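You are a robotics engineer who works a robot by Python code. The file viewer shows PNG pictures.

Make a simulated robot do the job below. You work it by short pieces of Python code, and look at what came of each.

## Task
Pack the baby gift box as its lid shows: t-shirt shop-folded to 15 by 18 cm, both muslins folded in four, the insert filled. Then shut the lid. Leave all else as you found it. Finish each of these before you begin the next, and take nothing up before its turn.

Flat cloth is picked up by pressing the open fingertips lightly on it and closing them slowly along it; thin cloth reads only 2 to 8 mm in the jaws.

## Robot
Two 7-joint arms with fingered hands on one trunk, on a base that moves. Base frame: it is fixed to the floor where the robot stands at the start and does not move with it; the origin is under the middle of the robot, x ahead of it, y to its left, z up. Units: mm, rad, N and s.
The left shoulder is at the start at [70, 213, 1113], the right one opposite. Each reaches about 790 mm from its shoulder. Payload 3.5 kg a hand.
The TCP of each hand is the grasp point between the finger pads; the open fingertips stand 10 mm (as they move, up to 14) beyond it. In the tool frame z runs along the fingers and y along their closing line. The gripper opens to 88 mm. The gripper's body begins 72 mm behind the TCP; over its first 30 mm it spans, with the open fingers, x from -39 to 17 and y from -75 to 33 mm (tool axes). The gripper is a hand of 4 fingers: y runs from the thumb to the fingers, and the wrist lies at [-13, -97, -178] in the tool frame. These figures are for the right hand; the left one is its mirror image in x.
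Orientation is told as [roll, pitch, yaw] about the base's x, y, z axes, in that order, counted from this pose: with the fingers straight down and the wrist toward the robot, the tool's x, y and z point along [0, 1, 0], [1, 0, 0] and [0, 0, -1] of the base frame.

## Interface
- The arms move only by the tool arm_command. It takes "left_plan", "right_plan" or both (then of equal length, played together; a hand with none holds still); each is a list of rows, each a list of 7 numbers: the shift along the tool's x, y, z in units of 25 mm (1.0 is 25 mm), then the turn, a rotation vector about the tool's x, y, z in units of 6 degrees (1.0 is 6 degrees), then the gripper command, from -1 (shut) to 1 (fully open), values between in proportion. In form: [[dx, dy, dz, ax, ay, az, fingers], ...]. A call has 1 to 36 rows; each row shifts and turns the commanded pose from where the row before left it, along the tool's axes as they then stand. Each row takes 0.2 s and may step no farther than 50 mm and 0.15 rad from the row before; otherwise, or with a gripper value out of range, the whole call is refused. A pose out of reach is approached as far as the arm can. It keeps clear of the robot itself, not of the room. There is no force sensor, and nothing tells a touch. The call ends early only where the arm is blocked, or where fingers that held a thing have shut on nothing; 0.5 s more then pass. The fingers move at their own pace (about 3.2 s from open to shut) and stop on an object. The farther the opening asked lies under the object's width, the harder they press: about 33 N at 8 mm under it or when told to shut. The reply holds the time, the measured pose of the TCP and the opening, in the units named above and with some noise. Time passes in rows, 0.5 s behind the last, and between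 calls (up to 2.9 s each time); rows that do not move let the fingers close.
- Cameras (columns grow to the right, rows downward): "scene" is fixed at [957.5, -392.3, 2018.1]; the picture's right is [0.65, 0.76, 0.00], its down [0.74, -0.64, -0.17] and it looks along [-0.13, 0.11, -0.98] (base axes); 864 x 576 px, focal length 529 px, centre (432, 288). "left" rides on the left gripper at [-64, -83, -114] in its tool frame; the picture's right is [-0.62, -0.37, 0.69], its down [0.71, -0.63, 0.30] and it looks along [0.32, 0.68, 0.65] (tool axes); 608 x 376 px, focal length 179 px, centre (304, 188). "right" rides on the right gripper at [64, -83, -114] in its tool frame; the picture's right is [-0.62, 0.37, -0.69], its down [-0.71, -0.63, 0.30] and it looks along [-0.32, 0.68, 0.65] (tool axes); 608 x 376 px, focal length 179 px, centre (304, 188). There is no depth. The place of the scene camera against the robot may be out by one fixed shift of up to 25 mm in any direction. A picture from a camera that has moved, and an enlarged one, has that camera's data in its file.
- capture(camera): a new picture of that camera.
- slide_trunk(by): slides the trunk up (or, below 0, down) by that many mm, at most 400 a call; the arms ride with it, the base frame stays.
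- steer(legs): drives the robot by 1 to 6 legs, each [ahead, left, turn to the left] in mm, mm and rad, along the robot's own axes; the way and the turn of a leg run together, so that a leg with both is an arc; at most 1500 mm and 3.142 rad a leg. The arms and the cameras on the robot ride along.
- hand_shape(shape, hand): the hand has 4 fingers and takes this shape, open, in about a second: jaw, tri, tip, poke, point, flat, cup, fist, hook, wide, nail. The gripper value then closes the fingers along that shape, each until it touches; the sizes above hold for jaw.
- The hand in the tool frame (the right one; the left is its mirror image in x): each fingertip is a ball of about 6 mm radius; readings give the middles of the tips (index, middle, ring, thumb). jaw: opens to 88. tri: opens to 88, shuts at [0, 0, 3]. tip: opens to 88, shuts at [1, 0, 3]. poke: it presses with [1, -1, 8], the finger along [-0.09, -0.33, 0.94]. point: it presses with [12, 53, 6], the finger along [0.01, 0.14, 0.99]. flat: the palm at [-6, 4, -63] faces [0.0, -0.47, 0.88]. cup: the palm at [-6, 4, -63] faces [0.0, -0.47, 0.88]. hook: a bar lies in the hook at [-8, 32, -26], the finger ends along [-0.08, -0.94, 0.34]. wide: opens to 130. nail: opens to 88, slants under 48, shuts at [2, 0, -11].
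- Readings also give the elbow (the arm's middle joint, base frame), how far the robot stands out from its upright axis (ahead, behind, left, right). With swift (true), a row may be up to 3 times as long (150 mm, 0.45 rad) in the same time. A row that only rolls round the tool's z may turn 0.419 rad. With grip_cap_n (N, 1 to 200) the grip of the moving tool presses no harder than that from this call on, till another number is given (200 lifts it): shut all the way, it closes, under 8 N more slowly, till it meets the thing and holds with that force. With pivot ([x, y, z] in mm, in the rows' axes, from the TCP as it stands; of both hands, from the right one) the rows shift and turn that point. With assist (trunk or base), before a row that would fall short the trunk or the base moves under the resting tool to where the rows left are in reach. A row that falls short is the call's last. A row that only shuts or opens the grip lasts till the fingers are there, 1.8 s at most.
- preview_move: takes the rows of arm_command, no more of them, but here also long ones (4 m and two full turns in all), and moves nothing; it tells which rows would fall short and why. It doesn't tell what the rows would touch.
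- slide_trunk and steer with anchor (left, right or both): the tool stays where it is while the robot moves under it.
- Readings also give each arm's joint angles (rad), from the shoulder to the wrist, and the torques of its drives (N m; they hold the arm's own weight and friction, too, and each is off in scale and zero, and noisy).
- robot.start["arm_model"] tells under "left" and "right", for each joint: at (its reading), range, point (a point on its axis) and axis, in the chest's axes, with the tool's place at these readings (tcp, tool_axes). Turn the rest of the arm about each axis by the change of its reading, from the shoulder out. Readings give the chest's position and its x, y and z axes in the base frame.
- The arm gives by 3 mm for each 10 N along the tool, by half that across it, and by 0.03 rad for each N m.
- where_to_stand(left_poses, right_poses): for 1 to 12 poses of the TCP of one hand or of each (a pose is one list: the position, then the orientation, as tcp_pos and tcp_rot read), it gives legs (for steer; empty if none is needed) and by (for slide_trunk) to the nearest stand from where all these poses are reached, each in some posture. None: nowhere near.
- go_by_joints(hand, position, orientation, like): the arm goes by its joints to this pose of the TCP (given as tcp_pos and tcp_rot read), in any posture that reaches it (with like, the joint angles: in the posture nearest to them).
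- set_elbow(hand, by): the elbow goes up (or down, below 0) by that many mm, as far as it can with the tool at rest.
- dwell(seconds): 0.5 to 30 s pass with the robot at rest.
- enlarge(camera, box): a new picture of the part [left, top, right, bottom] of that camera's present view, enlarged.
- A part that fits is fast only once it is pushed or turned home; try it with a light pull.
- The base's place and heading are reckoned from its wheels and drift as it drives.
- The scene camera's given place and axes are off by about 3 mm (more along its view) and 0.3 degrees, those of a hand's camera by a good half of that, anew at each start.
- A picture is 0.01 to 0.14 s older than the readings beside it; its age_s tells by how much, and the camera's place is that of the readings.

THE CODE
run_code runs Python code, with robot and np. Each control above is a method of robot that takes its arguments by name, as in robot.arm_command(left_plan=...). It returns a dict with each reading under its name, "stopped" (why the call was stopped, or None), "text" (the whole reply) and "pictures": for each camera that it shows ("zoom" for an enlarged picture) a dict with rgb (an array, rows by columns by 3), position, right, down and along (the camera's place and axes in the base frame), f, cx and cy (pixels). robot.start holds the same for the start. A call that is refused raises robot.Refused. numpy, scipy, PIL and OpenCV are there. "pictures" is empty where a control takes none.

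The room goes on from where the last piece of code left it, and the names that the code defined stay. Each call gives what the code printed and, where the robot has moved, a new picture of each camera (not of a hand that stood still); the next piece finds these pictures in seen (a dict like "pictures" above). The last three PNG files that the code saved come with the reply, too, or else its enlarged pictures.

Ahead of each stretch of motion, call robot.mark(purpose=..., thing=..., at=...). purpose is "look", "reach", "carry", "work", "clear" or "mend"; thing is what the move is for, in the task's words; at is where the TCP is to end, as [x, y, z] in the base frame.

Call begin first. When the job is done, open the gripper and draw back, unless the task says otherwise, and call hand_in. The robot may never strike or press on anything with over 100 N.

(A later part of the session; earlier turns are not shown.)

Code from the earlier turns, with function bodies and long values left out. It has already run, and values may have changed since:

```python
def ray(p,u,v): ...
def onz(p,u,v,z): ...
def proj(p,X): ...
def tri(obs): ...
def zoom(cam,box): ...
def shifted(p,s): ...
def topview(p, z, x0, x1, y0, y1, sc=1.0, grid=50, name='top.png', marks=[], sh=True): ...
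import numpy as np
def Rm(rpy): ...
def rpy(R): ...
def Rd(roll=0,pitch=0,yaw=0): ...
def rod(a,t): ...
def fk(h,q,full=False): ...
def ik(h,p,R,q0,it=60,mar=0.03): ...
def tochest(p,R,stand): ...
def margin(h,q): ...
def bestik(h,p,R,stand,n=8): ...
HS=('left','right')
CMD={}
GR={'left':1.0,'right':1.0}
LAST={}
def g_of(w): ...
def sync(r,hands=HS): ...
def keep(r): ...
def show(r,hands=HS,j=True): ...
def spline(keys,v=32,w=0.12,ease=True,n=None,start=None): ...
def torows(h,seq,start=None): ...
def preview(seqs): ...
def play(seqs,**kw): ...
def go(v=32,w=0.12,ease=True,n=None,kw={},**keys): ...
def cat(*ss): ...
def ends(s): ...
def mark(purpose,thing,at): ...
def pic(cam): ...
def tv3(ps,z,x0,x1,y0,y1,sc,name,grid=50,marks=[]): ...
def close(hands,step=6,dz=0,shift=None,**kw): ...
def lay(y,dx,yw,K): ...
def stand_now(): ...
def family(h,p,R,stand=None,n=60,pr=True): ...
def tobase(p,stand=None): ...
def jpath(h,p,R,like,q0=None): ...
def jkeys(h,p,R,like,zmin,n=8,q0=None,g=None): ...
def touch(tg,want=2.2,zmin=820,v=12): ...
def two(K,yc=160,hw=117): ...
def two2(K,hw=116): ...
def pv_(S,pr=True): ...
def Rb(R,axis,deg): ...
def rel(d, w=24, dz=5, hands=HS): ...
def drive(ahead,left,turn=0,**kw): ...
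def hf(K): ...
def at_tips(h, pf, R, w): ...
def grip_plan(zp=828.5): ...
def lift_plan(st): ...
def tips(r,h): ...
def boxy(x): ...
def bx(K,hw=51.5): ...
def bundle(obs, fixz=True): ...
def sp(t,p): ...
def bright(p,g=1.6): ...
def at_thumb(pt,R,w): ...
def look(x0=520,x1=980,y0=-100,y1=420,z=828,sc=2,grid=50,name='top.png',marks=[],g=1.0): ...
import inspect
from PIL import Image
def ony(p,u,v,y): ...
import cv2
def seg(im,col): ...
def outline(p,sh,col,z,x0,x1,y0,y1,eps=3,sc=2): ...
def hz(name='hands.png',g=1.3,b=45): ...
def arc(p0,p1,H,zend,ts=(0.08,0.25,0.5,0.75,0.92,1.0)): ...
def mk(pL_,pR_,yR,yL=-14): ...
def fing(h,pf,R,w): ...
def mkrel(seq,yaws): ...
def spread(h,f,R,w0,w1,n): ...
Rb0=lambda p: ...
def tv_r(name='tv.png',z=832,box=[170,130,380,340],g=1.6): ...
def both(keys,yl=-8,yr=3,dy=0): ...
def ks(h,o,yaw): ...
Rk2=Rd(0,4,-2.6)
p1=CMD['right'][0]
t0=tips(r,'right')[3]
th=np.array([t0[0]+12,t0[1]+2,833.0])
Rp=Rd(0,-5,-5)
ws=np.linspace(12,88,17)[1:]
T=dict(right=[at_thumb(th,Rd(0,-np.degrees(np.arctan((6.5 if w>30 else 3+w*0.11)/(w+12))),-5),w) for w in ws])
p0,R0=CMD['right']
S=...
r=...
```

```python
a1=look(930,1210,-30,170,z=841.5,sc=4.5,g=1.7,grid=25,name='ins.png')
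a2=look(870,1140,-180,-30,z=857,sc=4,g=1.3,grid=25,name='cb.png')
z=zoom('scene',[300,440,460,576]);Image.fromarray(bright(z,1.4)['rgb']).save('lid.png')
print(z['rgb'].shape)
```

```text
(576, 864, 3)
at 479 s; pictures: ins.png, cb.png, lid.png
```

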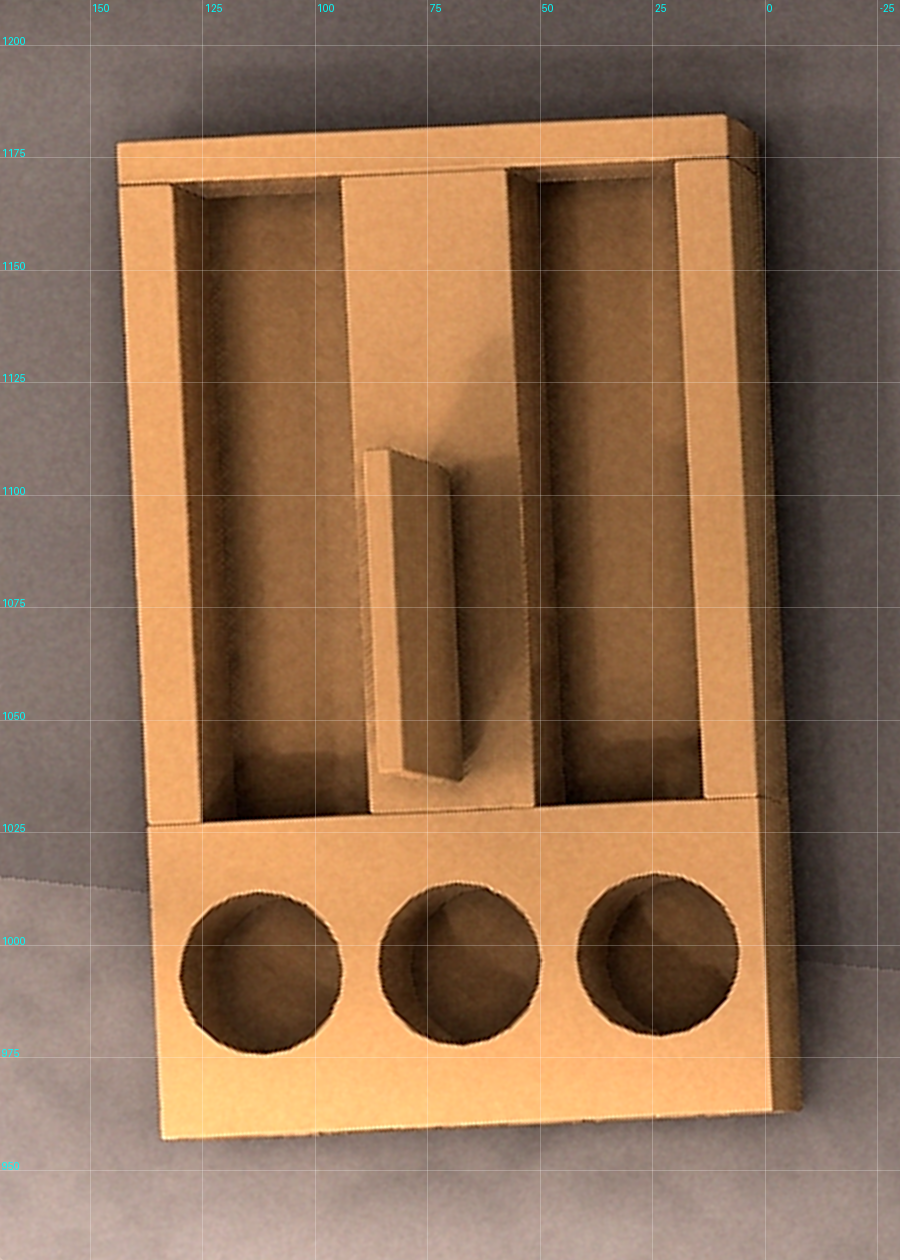

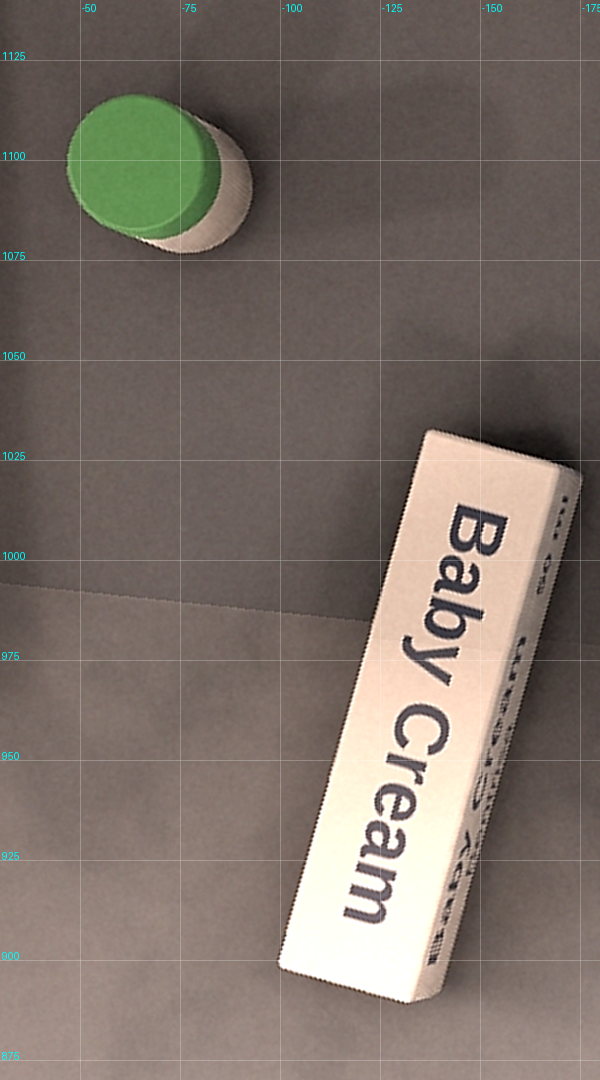

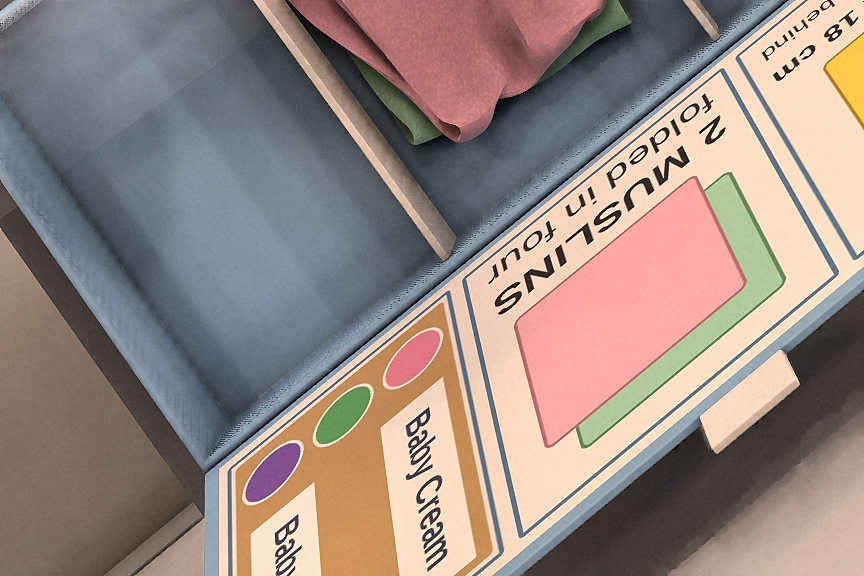

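```python
import time
t=time.time()
def scan(h,p,st,yaws):
    o=[]
    for y in yaws:
        b=bestik(h,np.array(p,float),Rd(0,0,y),st,n=10);o.append((y,None if b is None or b[1] is None else round(float(b[0]),2)))
    return o
for st in [(440,20,0,1210),(440,150,0,1260),(440,-120,0,1260)]:
    print(st)
    for h in HS:
        print(' ',h,'pick',scan(h,(940,-128,852),st,[75,-105]),'placeR',scan(h,(1125,36,852),st,[92,-88]),'placeL',scan(h,(1125,110,852),st,[92,-88]))
print(time.time()-t)
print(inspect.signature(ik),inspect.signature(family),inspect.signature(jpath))
```

```text
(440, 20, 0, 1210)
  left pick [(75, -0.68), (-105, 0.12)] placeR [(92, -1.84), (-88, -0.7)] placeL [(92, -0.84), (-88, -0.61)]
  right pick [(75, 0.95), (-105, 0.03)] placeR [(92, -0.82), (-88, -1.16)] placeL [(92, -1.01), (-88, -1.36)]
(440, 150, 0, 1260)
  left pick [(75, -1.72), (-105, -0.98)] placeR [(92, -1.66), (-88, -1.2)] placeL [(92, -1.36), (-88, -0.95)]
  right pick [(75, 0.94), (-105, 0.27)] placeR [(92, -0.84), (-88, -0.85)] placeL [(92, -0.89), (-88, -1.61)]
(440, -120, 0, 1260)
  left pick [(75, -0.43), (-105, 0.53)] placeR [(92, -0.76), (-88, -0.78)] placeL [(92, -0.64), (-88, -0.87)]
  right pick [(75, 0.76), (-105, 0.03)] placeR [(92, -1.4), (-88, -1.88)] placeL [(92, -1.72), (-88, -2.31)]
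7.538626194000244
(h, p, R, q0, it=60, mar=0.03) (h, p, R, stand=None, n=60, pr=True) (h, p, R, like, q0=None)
at 479 s; pictures: none, as the robot has not moved
```

```python
def Rl(yaw,lean,ax=None):
    # hand at world yaw, leaned about its closing line so that the wrist goes toward world direction ax (unit xy)
    R=Rd(0,0,yaw);k=R[:,1];c=[rod(k,np.radians(s*lean))@R for s in (1,-1)]
    return max(c,key=lambda M:-(M[:2,2]@np.array(ax))*(1 if lean>=0 else 1))
def mg(h,p,R,st,n=8):
    b=bestik(h,np.array(p,float),R,st,n=n);return round(float(b[0]),2)
t=time.time()
for st in [(450,20,0,1210),(450,20,0,1120),(450,100,0.2,1160),(450,100,0.35,1160),(450,200,0.35,1160)]:
    print(st)
    for lean in (0,15,25):
        print('  lean',lean,'right place',[mg('right',(1128,y,852),Rl(92.4,lean,(-1,0)),st) for y in (37,111)],'left place',[mg('left',(1128,y,852),Rl(-87.6,lean,(-1,0)),st) for y in (37,111)],
          'insert',mg('right',(1058,68,866),Rl(92.4,lean,(-1,0)),st))
    print('  jars: pink L',mg('left',(994,111,862),Rd(0,0,-15),st),'green pick R',mg('right',(1097,-67,862),Rd(0,0,10),st),'M',mg('right',(995,67,862),Rd(0,0,10),st),'purple R',mg('right',(764,-159,862),Rd(0,0,30),st),'B left',mg('left',(990,-143,850),Rd(0,0,-105),st))
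print(time.time()-t)
```

```text
(450, 20, 0, 1210)
  lean 0 right place [-0.77, -0.94] left place [-0.62, -0.54] insert -0.14
  lean 15 right place [-0.34, -0.53] left place [-0.2, -0.11] insert 0.4
  lean 25 right place [-0.07, -0.29] left place [0.38, 0.58] insert 0.55
  jars: pink L 0.73 green pick R 0.61 M 0.28 purple R -0.02 B left -0.29
(450, 20, 0, 1120)
  lean 0 right place [-0.56, -0.76] left place [-0.42, -0.33] insert 0.25
  lean 15 right place [-0.13, -0.34] left place [0.31, 0.51] insert 0.48
  lean 25 right place [0.41, -0.05] left place [0.53, 0.57] insert 0.61
  jars: pink L 0.72 green pick R 0.5 M 0.36 purple R -0.5 B left -0.05
(450, 100, 0.2, 1160)
  lean 0 right place [-0.12, -0.2] left place [-1.13, -0.95] insert 0.35
  lean 15 right place [0.81, 0.66] left place [-0.74, -0.54] insert 0.83
  lean 25 right place [0.6, 0.81] left place [-0.47, -0.26] insert 0.94
  jars: pink L 0.38 green pick R 0.77 M 0.63 purple R -0.25 B left -1.44
(450, 100, 0.35, 1160)
  lean 0 right place [0.29, 0.51] left place [-1.64, -1.39] insert 0.88
  lean 15 right place [0.89, 0.85] left place [-1.24, -0.93] insert 0.96
  lean 25 right place [0.83, 0.99] left place [-0.89, -0.67] insert 0.82
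  jars: pink L 0.2 green pick R 0.81 M 0.51 purple R -0.27 B left -1.95
(450, 200, 0.35, 1160)
  lean 0 right place [0.56, 0.64] left place [-2.03, -1.63] insert 0.96
  lean 15 right place [0.21, 1.01] left place [-1.59, -1.31] insert 0.84
  lean 25 right place [0.56, 0.39] left place [-1.36, -1.04] insert 0.78
  jars: pink L -0.42 green pick R 0.69 M 0.42 purple R 0.23 B left -2.56
7.914429187774658
at 479 s; pictures: none, as the robot has not moved
```

```python
t=time.time()
dB=np.array([-0.966,0.259]);cB=np.array([961,-135+8]);pB=[*(cB+dB*28),851]
for st in [(450,100,0.2,1200),(450,100,0.35,1200),(450,200,0.35,1200),(450,200,0.35,1270),(450,260,0.2,1230),(450,150,0.5,1230)]:
    print(st)
    for lean in (0,12,25):
        print('  lean',lean,'CW: pick',mg('right',pB,Rl(75,lean,-dB),st,12),'place',[mg('right',(1128,y,852),Rl(-87.6,lean,(-1,0)),st,14) for y in (45,119)],
              ' CCW: pick',mg('right',pB,Rl(-105,lean,-dB),st,14),'place',[mg('right',(1128,y,852),Rl(92.4,lean,(-1,0)),st) for y in (45,119)])
print(time.time()-t)
```

```text
(450, 100, 0.2, 1200)
  lean 0 CW: pick 0.76 place [-0.33, -0.68]  CCW: pick 0.36 place [-0.22, -0.3]
  lean 12 CW: pick 0.95 place [-0.02, -0.38]  CCW: pick 0.28 place [0.38, 0.2]
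  lean 25 CW: pick 1.06 place [0.37, -0.11]  CCW: pick 0.17 place [0.81, 0.67]
(450, 100, 0.35, 1200)
  lean 0 CW: pick 0.49 place [-0.02, -0.34]  CCW: pick 0.25 place [0.44, 0.16]
  lean 12 CW: pick 0.82 place [0.2, -0.03]  CCW: pick 0.54 place [0.91, 0.84]
  lean 25 CW: pick 1.07 place [0.28, 0.04]  CCW: pick 0.53 place [0.82, 0.65]
(450, 200, 0.35, 1200)
  lean 0 CW: pick 0.73 place [0.38, 0.28]  CCW: pick 0.63 place [0.35, 0.44]
  lean 12 CW: pick 0.76 place [0.4, 0.26]  CCW: pick 0.74 place [0.86, 0.92]
  lean 25 CW: pick 0.76 place [0.5, 0.34]  CCW: pick 0.65 place [0.9, 0.85]
(450, 200, 0.35, 1270)
  lean 0 CW: pick 1.0 place [0.32, -0.17]  CCW: pick 0.75 place [-0.24, -0.19]
  lean 12 CW: pick 1.14 place [0.41, 0.26]  CCW: pick 0.71 place [0.54, 0.33]
  lean 25 CW: pick 0.82 place [0.48, 0.4]  CCW: pick 0.59 place [0.63, 0.89]
(450, 260, 0.2, 1230)
  lean 0 CW: pick 0.16 place [-0.02, -0.17]  CCW: pick 0.7 place [-0.42, -0.32]
  lean 12 CW: pick 0.95 place [0.35, 0.22]  CCW: pick 0.43 place [-0.07, 0.35]
  lean 25 CW: pick 0.55 place [0.4, 0.29]  CCW: pick 0.65 place [0.54, 0.78]
(450, 150, 0.5, 1230)
  lean 0 CW: pick 0.67 place [0.47, 0.34]  CCW: pick 0.59 place [0.33, 0.34]
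  lean 12 CW: pick 0.7 place [0.53, 0.34]  CCW: pick 0.76 place [0.98, 0.57]
  lean 25 CW: pick 0.9 place [0.51, 0.34]  CCW: pick 0.6 place [0.93, 0.34]
10.003435134887695
at 479 s; pictures: none, as the robot has not moved
```

```python
t=time.time()
for st in [(450,50,0.3,1210),(450,50,0.42,1210),(480,20,0.3,1210),(430,80,0.35,1210),(470,50,0.35,1210),(430,40,0.42,1210)]:
    print(st,'leg',round(np.hypot(st[0]-585,st[1]-345)))
    print('  B pick',[mg('right',pB,Rl(-105,l,-dB),st,14) for l in (0,12)],'place R',[mg('right',(1128,45,852),Rl(92.4,l,(-1,0)),st) for l in (0,12)],'place L',[mg('right',(1128,119,852),Rl(92.4,l,(-1,0)),st) for l in (0,12)],
      'pink',mg('left',(994,122,862),Rd(0,0,0),st),'green',mg('right',(1097,-60,862),Rd(0,0,10),st),mg('right',(995,75,862),Rd(0,0,10),st),'purple',[mg('right',(764,-151,862),Rd(0,0,y),st,14) for y in (60,90,120)],'insert',mg('right',(1058,76,866),Rd(0,0,92),st))
print(time.time()-t)
```

```text
(450, 50, 0.3, 1210) leg 324
  B pick [0.42, 0.36] place R [-0.1, 0.74] place L [-0.24, 0.52] pink 0.29 green 0.95 0.64 purple [0.07, 0.22, 0.33] insert 0.76
(450, 50, 0.42, 1210) leg 324
  B pick [0.45, 0.62] place R [0.44, 0.49] place L [0.16, 0.83] pink 0.23 green 0.89 0.61 purple [0.05, 0.19, 0.29] insert 0.95
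(480, 20, 0.3, 1210) leg 342
  B pick [0.26, 0.33] place R [0.24, 0.75] place L [-0.06, 0.64] pink 0.44 green 0.86 0.55 purple [-0.19, 0.08, 0.2] insert 0.86
(430, 80, 0.35, 1210) leg 307
  B pick [0.38, 0.57] place R [-0.17, 0.3] place L [-0.28, 0.5] pink 0.17 green 1.02 0.23 purple [0.17, 0.32, 0.43] insert 0.94
(470, 50, 0.35, 1210) leg 317
  B pick [0.37, 0.34] place R [0.34, 0.84] place L [0.39, 0.76] pink 0.33 green 0.85 0.46 purple [-0.04, 0.15, 0.25] insert 0.51
(430, 40, 0.42, 1210) leg 342
  B pick [0.56, 0.48] place R [-0.09, 0.57] place L [-0.22, 0.24] pink 0.12 green 0.97 0.62 purple [0.08, 0.22, 0.34] insert 0.88
6.794602394104004
at 479 s; pictures: none, as the robot has not moved
```

```python
mark('reach','Baby Cream carton and pink jar',[565,-585,850])
r=drive(-205,0,0)
a=look(520,620,-660,-470,z=855,sc=5,g=1.1,grid=25,name='ca.png')
a2=look(650,800,-200,-70,z=872,sc=5,g=1.2,grid=25,name='j.png')
pl=pic('left');pr=pic('right')
tv3([(pr,False)],855,520,620,-660,-470,5,'tv.png',25)
```

```text
t 481.6 stopped None base [146.9, -304.6, 0.003] chest z 1210.4
  left [596.5 -58.3 945.2] [  0.    0.  -27.7] w 29.1 err [0. 0. 0.] 0.0
  right [ 587.  -599.2  959. ] [ 0.2 -0.1  0.1] w 61.8 err [0. 0. 0.] 0.0
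at 482 s; pictures: scene, right, left, ca.png, j.png, tv.png
```

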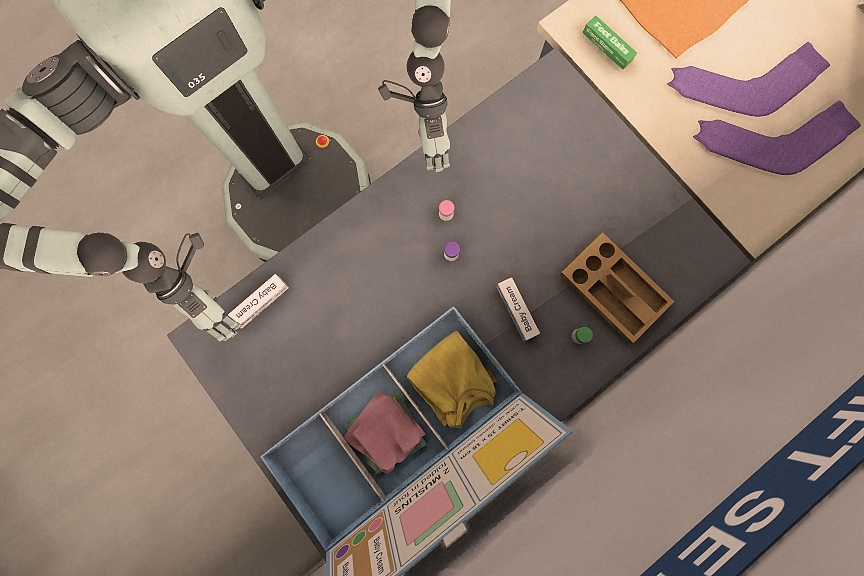

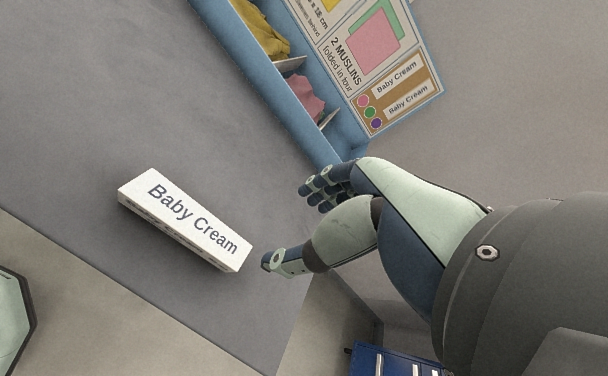

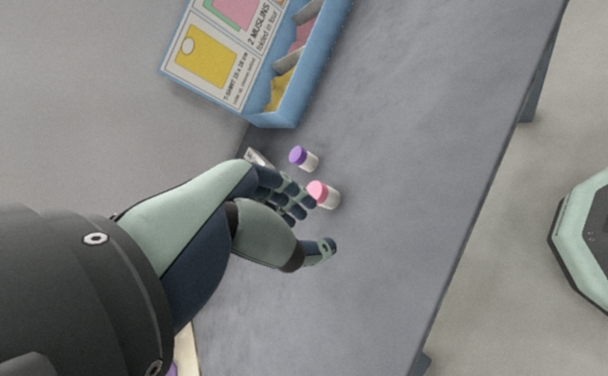

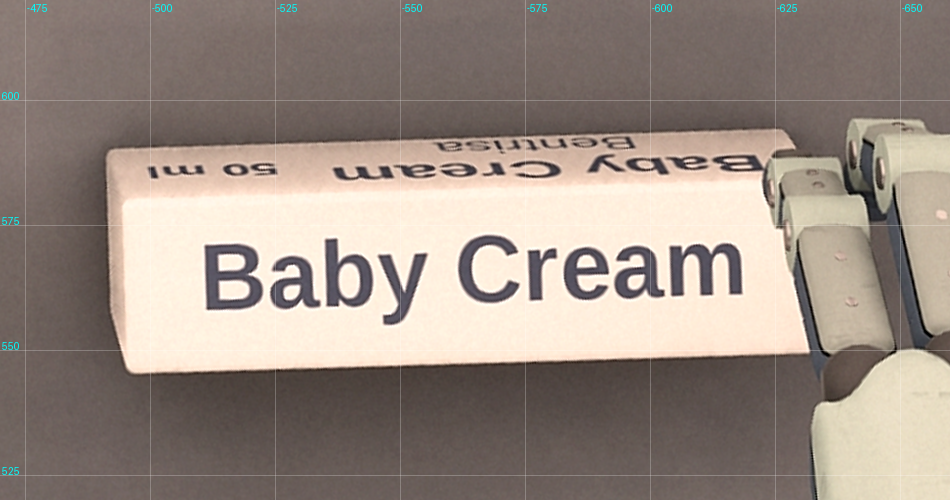

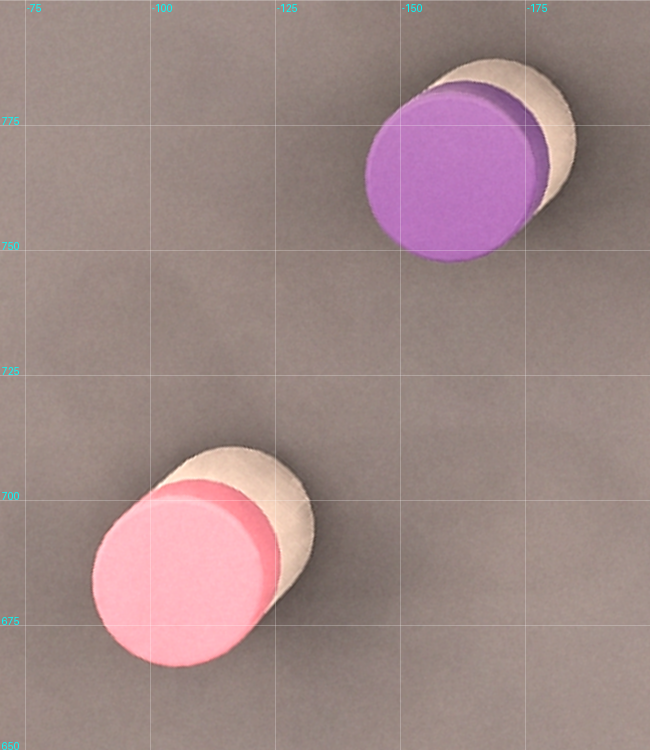

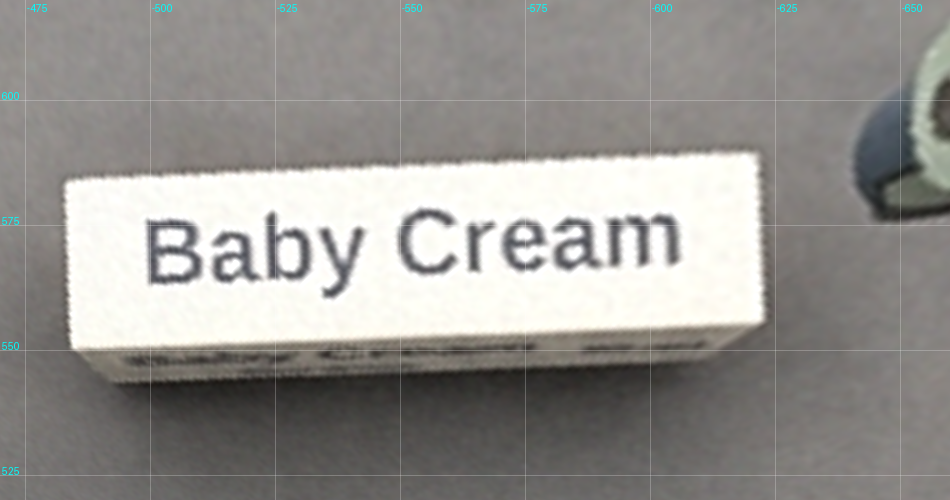

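```python
dA=np.array([np.sin(np.radians(2.2)),-np.cos(np.radians(2.2))]);cA=np.array([569.8,-553])
RA=Rl(2.2,9,-dA);pA=np.array([*(cA+dA*27),850.5])
RJ=Rd(0,0,-20);pJ=np.array([685,-91,866.])-RJ@np.array([2,0,0])
S=spline(dict(right=[(pA+[2,0,65],RA,g_of(56)),(pA+[0,0,28],RA,g_of(54))],left=[(pJ+[-20,8,55],Rd(0,0,-22),g_of(50)),(pJ+[0,0,28],RJ,g_of(54))]),v=24)
if pv_(S):
    r=play(S)
    pl=pic('left');pr=pic('right')
    tv3([(pr,False)],855.5,520,620,-650,-470,5,'tv.png',25,marks=[tuple(x[:2]) for x in tips(LAST,'right')])
    zl=zoom('left',[270,170,390,300])
    tv3([(zl,False)],872,640,730,-140,-40,6,'tvl.png',10,marks=[tuple(x[:2]) for x in tips(LAST,'left')])
    print(tips(r,'left'),tips(r,'right'))
```

```text
7 rows: every row is in reach
[[ 713.2 -108.7  890.9]
 [ 717.8  -95.5  890.7]
 [ 724.   -82.7  895.2]
 [ 651.9  -80.4  890.7]] [[ 604.1 -574.2  874.6]
 [ 604.7 -587.3  877.3]
 [ 605.  -601.3  882. ]
 [ 537.4 -581.5  876.6]]
at 484 s; pictures: scene, right, left, tv.png, tvl.png
```

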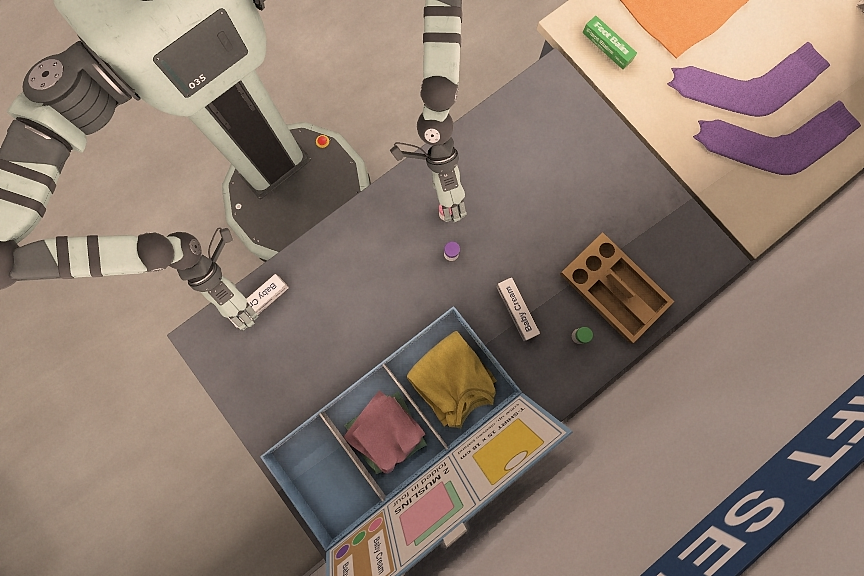

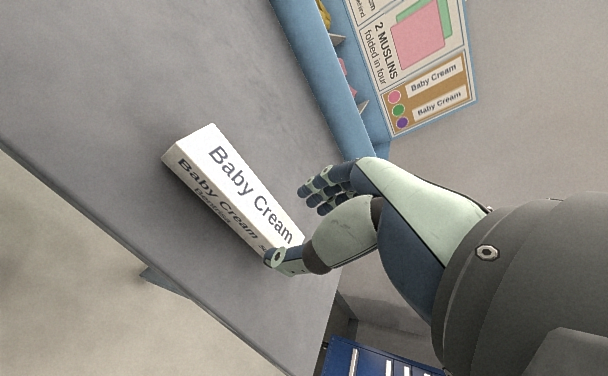

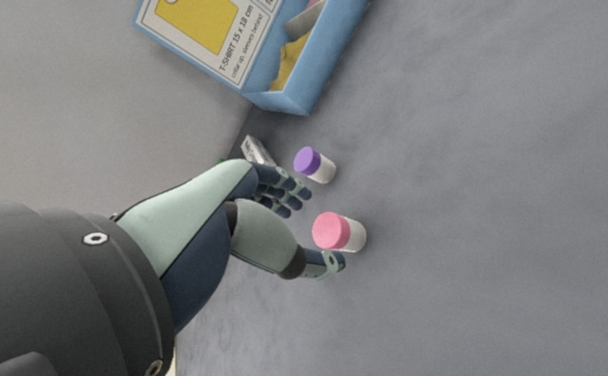

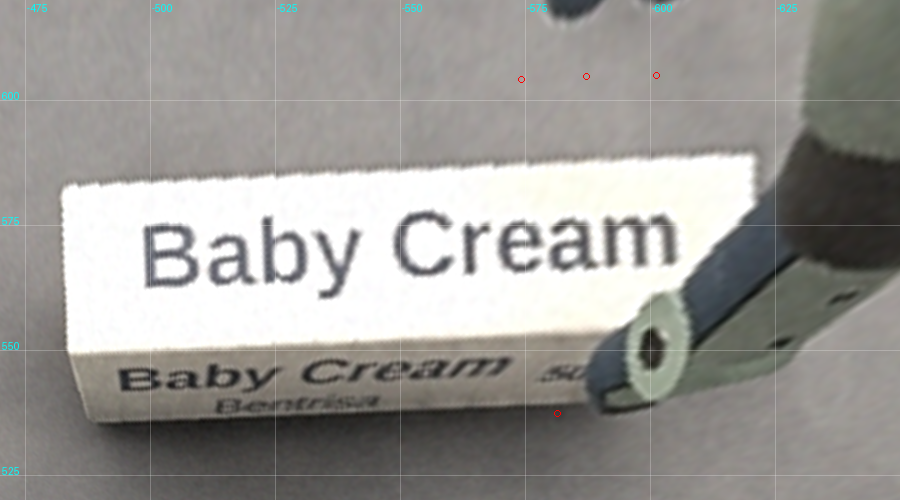

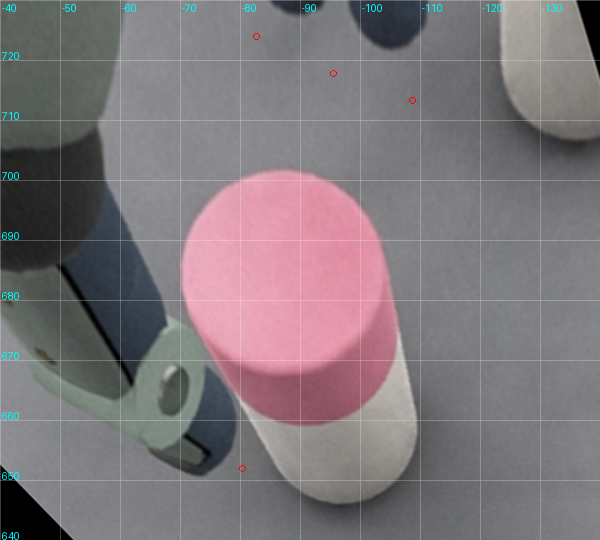

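```python
pJ=np.array([684.7,-87,866.])-RJ@np.array([2,0,0]);pA=np.array([*(np.array([569.4,-552.3])+dA*27),850.5])
r=go(v=14,left=[(pJ,RJ,g_of(48))],right=[(pA,RA,g_of(48))])
r=play({'left':[(pJ,RJ,g_of(w)) for w in (42,37,32,28,28)],'right':[(pA,RA,g_of(w)) for w in (42,37,32,28,28)]})
print(r['left_gripper_width'],r['right_gripper_width'],r['left_fingertips'],r['right_fingertips'])
zl=zoom('left',[270,170,390,300]);zr=zoom('right',[120,90,360,300])
tv3([(zl,False)],872,640,730,-140,-40,6,'tvl.png',10,marks=[tuple(x[:2]) for x in tips(LAST,'left')])
tv3([(zr,False)],855.5,520,620,-650,-470,5,'tv.png',25,marks=[tuple(x[:2]) for x in tips(LAST,'right')])
GRASP_A=(np.array(r['right_tcp_pos']),Rm(r['right_tcp_rot']));GRASP_J=(np.array(r['left_tcp_pos']),Rm(r['left_tcp_rot']))
mark('carry','Baby Cream carton and pink jar',[1130,45,855])
r=go(v=22,left=[(pJ+[0,0,25],RJ,g_of(28)),(pJ+[5,30,75],RJ,g_of(28))],right=[(pA+[0,0,25],RA,g_of(28)),(pA+[10,25,105],Rl(10,9,-dA),g_of(28))])
print(r['left_gripper_width'],r['right_gripper_width'],r['left_fingertips'],r['right_fingertips'])
```

```text
29.1 31.1 [[-4.8, 20.1, 2.6], [8.4, 22.7, 3.1], [23.3, 16.2, 0.5], [-0.5, -19.0, 1.6]] [[4.6, 22.0, 3.0], [-8.5, 22.2, 2.8], [-23.5, 21.8, -0.4], [0.6, -20.8, 2.0]]
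29.0 30.8 [[-4.8, 21.0, 4.1], [8.4, 22.7, 3.1], [23.3, 16.2, 0.5], [-1.0, -20.8, 1.8]] [[5.8, 21.3, 2.5], [-8.5, 22.2, 2.8], [-23.5, 21.8, -0.4], [1.0, -21.9, 1.2]]
at 490 s; pictures: scene, right, left, tvl.png, tv.png
```

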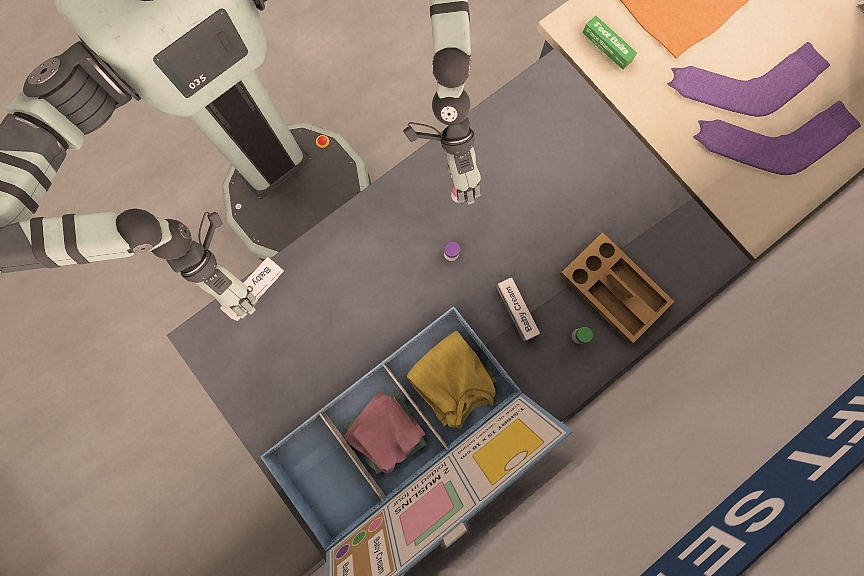

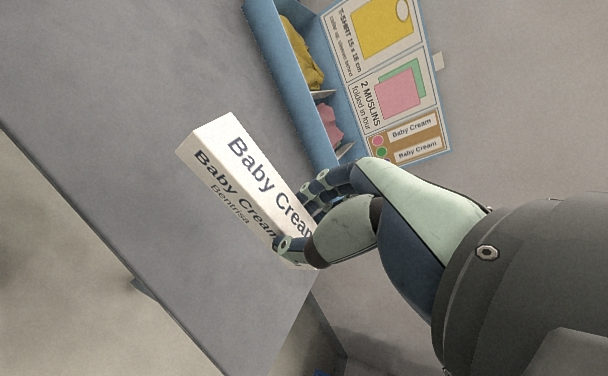

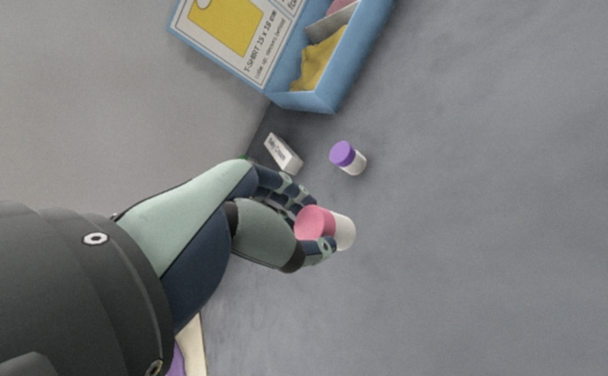

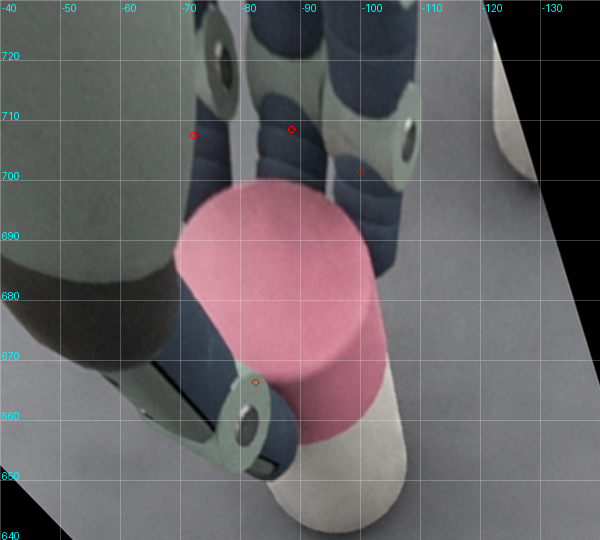

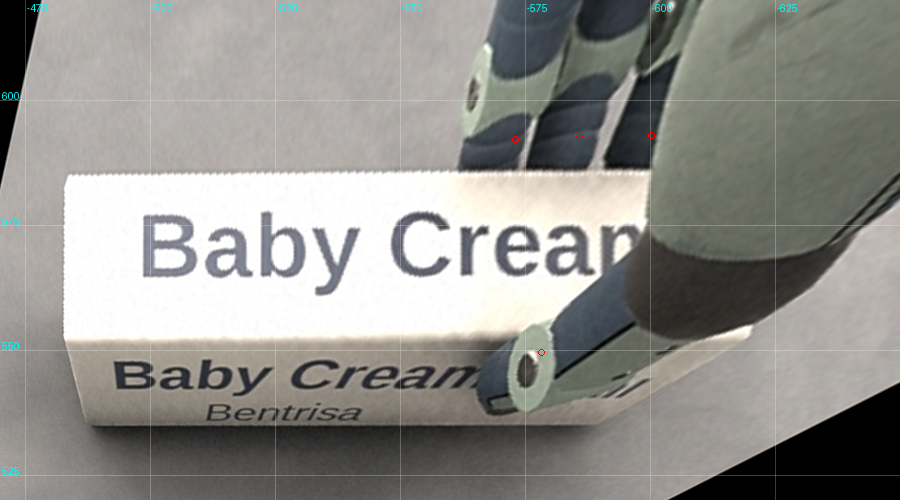

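```python
def drive_to(x,y,th,**kw):
    x0,y0,t0=LAST['robot x, y, heading'];d=th-t0
    v=np.array([[np.cos(t0),np.sin(t0)],[-np.sin(t0),np.cos(t0)]])@np.array([x-x0,y-y0])
    M=np.eye(2) if abs(d)<1e-3 else np.array([[np.sin(d),-(1-np.cos(d))],[1-np.cos(d),np.sin(d)]])/d
    a,l=np.linalg.solve(M,v);print('leg',round(a),round(l),round(d,3))
    return drive(float(a),float(l),float(d),**kw)
r=drive_to(462,48,0.35)
pl=pic('left');pr=pic('right')
tv3([(pr,False),(pic('scene'),True)],841.5,900,1220,-180,180,2.2,'tv.png',25)
```

```text
leg 374 293 0.347
t 492.2 stopped stopped in leg 1: the held thing left the tool; the commanded pose is now the measured one base [225.0, -237.7, 0.087] chest z 1209.9
  left [739.5  48.4 943.1] [  0.8   0.2 -15.1] w 28.2 err [0. 0. 0.] 0.0
  right [ 675.9 -452.2  956.6] [-8.6 -0.3 15. ] w 26.3 err [0. 0. 0.] 0.0
time: 492.2
left_tcp_pos: [739.5, 48.4, 943.1]
left_tcp_rot: [0.014, 0.004, -0.264]
left_gripper_width: 28.2
left_shape: jaw
left_fingertips: [[-5.0, 20.3, 2.6], [8.4, 22.7, 3.1], [23.3, 15.4, -0.2], [-0.3, -19.8, 1.9]]
left_joint angles: [1.854, 0.965, 1.028, 1.798, 0.658, 0.195, -1.154]
left_joint torques: [10.8, -2.16, 5.82, -0.94, -0.88, 0.27, -0.29]
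left_elbow: [439.0, 223.1, 1248.9]
right_tcp_pos: [675.9, -452.2, 956.6]
right_tcp_rot: [-0.15, -0.005, 0.262]
right_gripper_width: 26.3
right_
at 492 s; pictures: scene, right, left, tv.png
```

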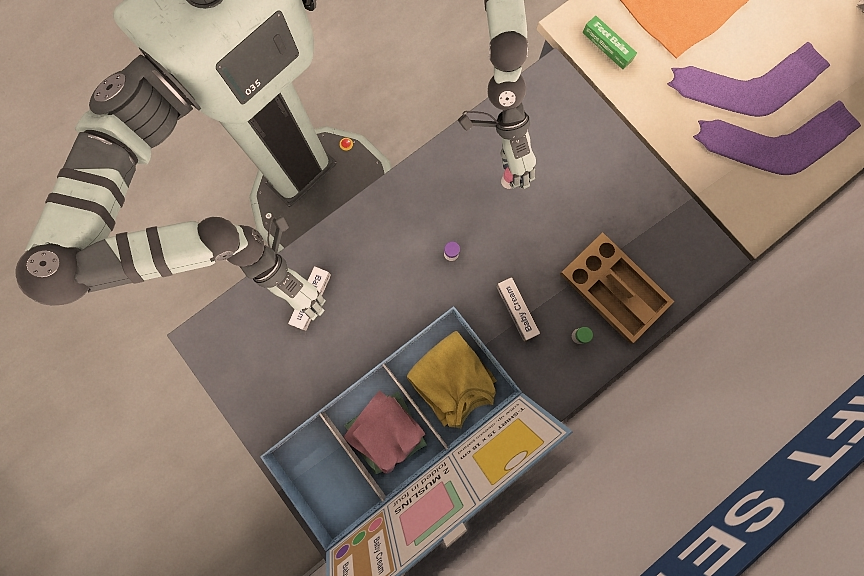

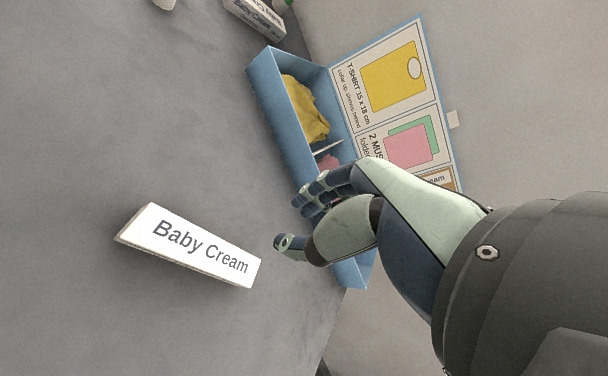

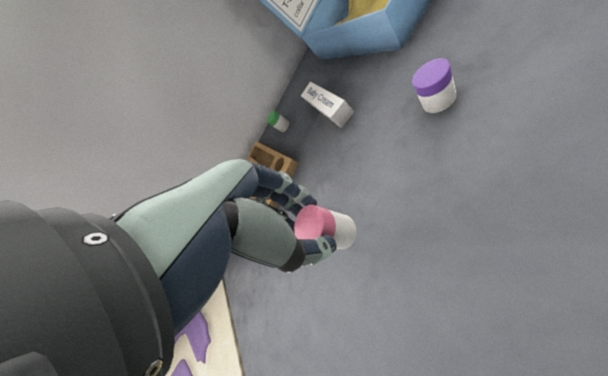

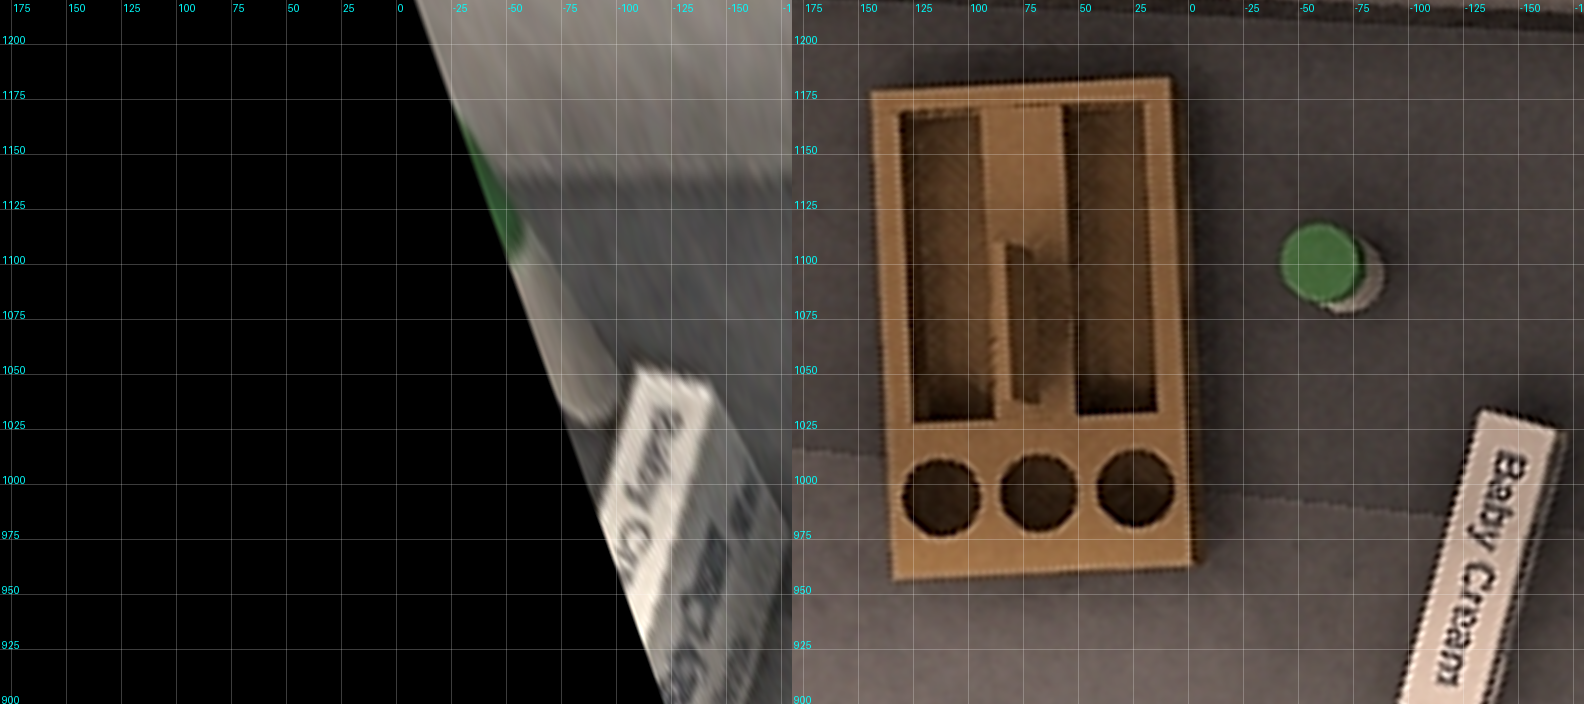

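```python
mark('mend','pink jar',CMD['left'][0].round().tolist())
r=play({'left':[(CMD['left'][0],CMD['left'][1],g_of(20))]*2})
print(r['left_gripper_width'],r['left_fingertips'],GR)
def carton_fit(p,sh,z,x0,x1,y0,y1,thr=0.93,sc=4):
    im=topview(p,z,x0,x1,y0,y1,sc,0,None,[],sh).astype(float).mean(2)
    m=(im>thr*np.percentile(im,99)).astype(np.uint8);m=cv2.morphologyEx(m,cv2.MORPH_CLOSE,np.ones((41,41),np.uint8))
    n,l,st,_=cv2.connectedComponentsWithStats(m);m=(l==1+np.argmax(st[1:,4])).astype(np.uint8)
    b=cv2.boxPoints(cv2.minAreaRect(max(cv2.findContours(m,cv2.RETR_EXTERNAL,cv2.CHAIN_APPROX_NONE)[0],key=len)))
    P=np.stack([x1-(b[:,1]+.5)/sc,y1-(b[:,0]+.5)/sc],1);e=[P[1]-P[0],P[2]-P[1]];e.sort(key=lambda v:-np.linalg.norm(v))
    return P.mean(0).round(1),round(np.degrees(np.arctan2(e[0][1],e[0][0])),1),[round(np.linalg.norm(v),1) for v in e]
zr=zoom('right',[100,180,290,310])
print(carton_fit(zr,False,855.5,580,740,-560,-360))
tv3([(zr,False)],855.5,580,740,-560,-360,4,'tv.png',25)
```

```text
23.7 [[-5.0, 20.3, 2.6], [10.2, 21.5, 3.2], [23.3, 15.4, -0.2], [-0.6, -17.7, 1.5]] {'left': -0.5454545454545454, 'right': -0.36363636363636365}
(array([ 641.4, -459.4], dtype=float32), np.float32(-62.6), [np.float32(138.9), np.float32(34.0)])
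at 493 s; pictures: scene, right, left, tv.png
```

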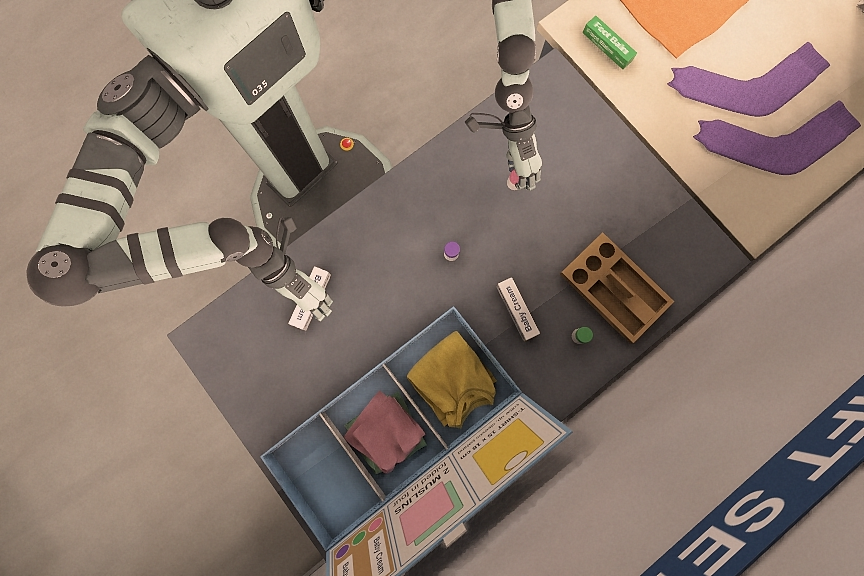

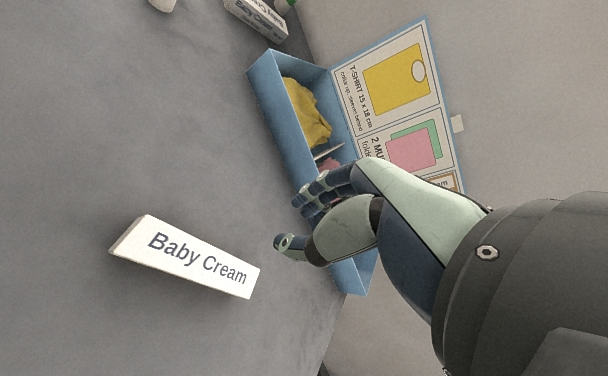

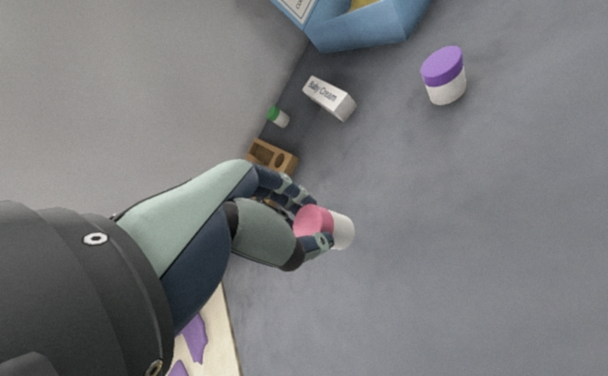

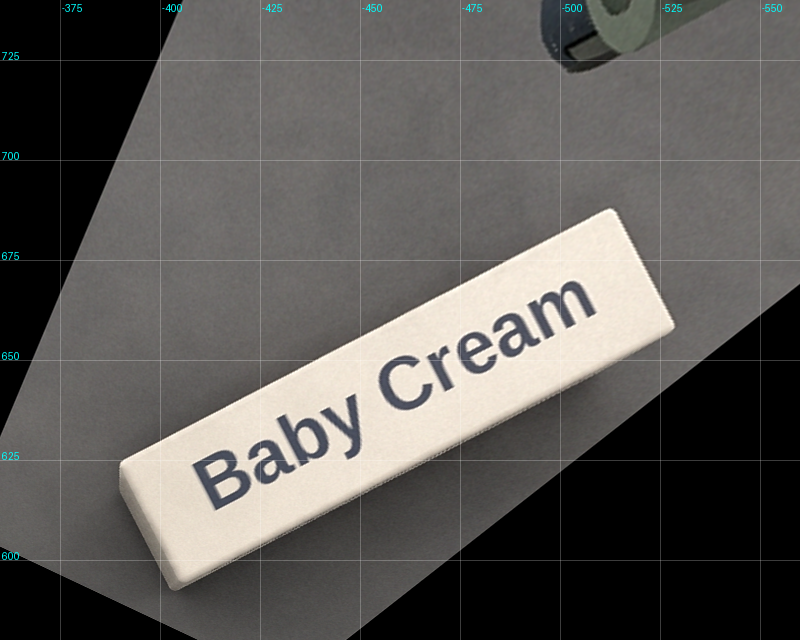

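```python
sync(LAST);print(LAST['robot x, y, heading'],CMD['left'][0],CMD['right'][0],GR)
cA=np.array([641.4,-459.4]);dA=np.array([np.cos(np.radians(-62.6)),np.sin(np.radians(-62.6))])
RA=Rl(27.4,8,-dA);pA=np.array([*(cA+dA*24),845.5])
S=spline(dict(right=[(pA+[8,8,62],RA,g_of(50)),(pA+[0,0,28],RA,g_of(52)),(pA,RA,g_of(48))]),v=18)
S['right']+=[(pA,RA,g_of(w)) for w in (42,37,32,27,20,20)]
if pv_(S):
    mark('mend','Baby Cream carton',pA.round().tolist())
    r=play(S)
    print(r['right_gripper_width'],r['right_fingertips'],r['right_tcp_pos'])
    zr0=zoom('right',[120,90,360,300])
    tv3([(zr0,False)],855.5,580,740,-560,-360,4,'tv.png',25,marks=[tuple(x[:2]) for x in tips(LAST,'right')])
    GRASP_A=(np.array(r['right_tcp_pos']),Rm(r['right_tcp_rot']))
    r=go(v=18,right=[(pA+[0,0,20],RA,g_of(20)),(pA+[5,10,100],RA,g_of(20))])
    print(r['right_gripper_width'],r['right_fingertips'],r['left_gripper_width'])
    zr1=zoom('right',[120,90,360,300])
    Image.fromarray(np.hstack([zr0['rgb'],zr1['rgb']])).save('zr.png')
```

```text
[225.5, -242.2, 0.091] [744.9  56.5 937.9] [ 682.3 -444.3  955.8] {'left': -0.5454545454545454, 'right': -0.36363636363636365}
15 rows: every row is in reach
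26.7 [[0.4, 22.5, 3.5], [-9.8, 20.4, 2.1], [-23.2, 17.5, -1.3], [3.4, -19.2, 2.7]] [652.7, -480.6, 844.8]
25.7 [[4.8, 19.6, 2.9], [-9.1, 21.3, 2.5], [-23.6, 21.3, -0.4], [-1.0, -20.5, 2.5]] 24.6
at 500 s; pictures: scene, right, tv.png, zr.png
```

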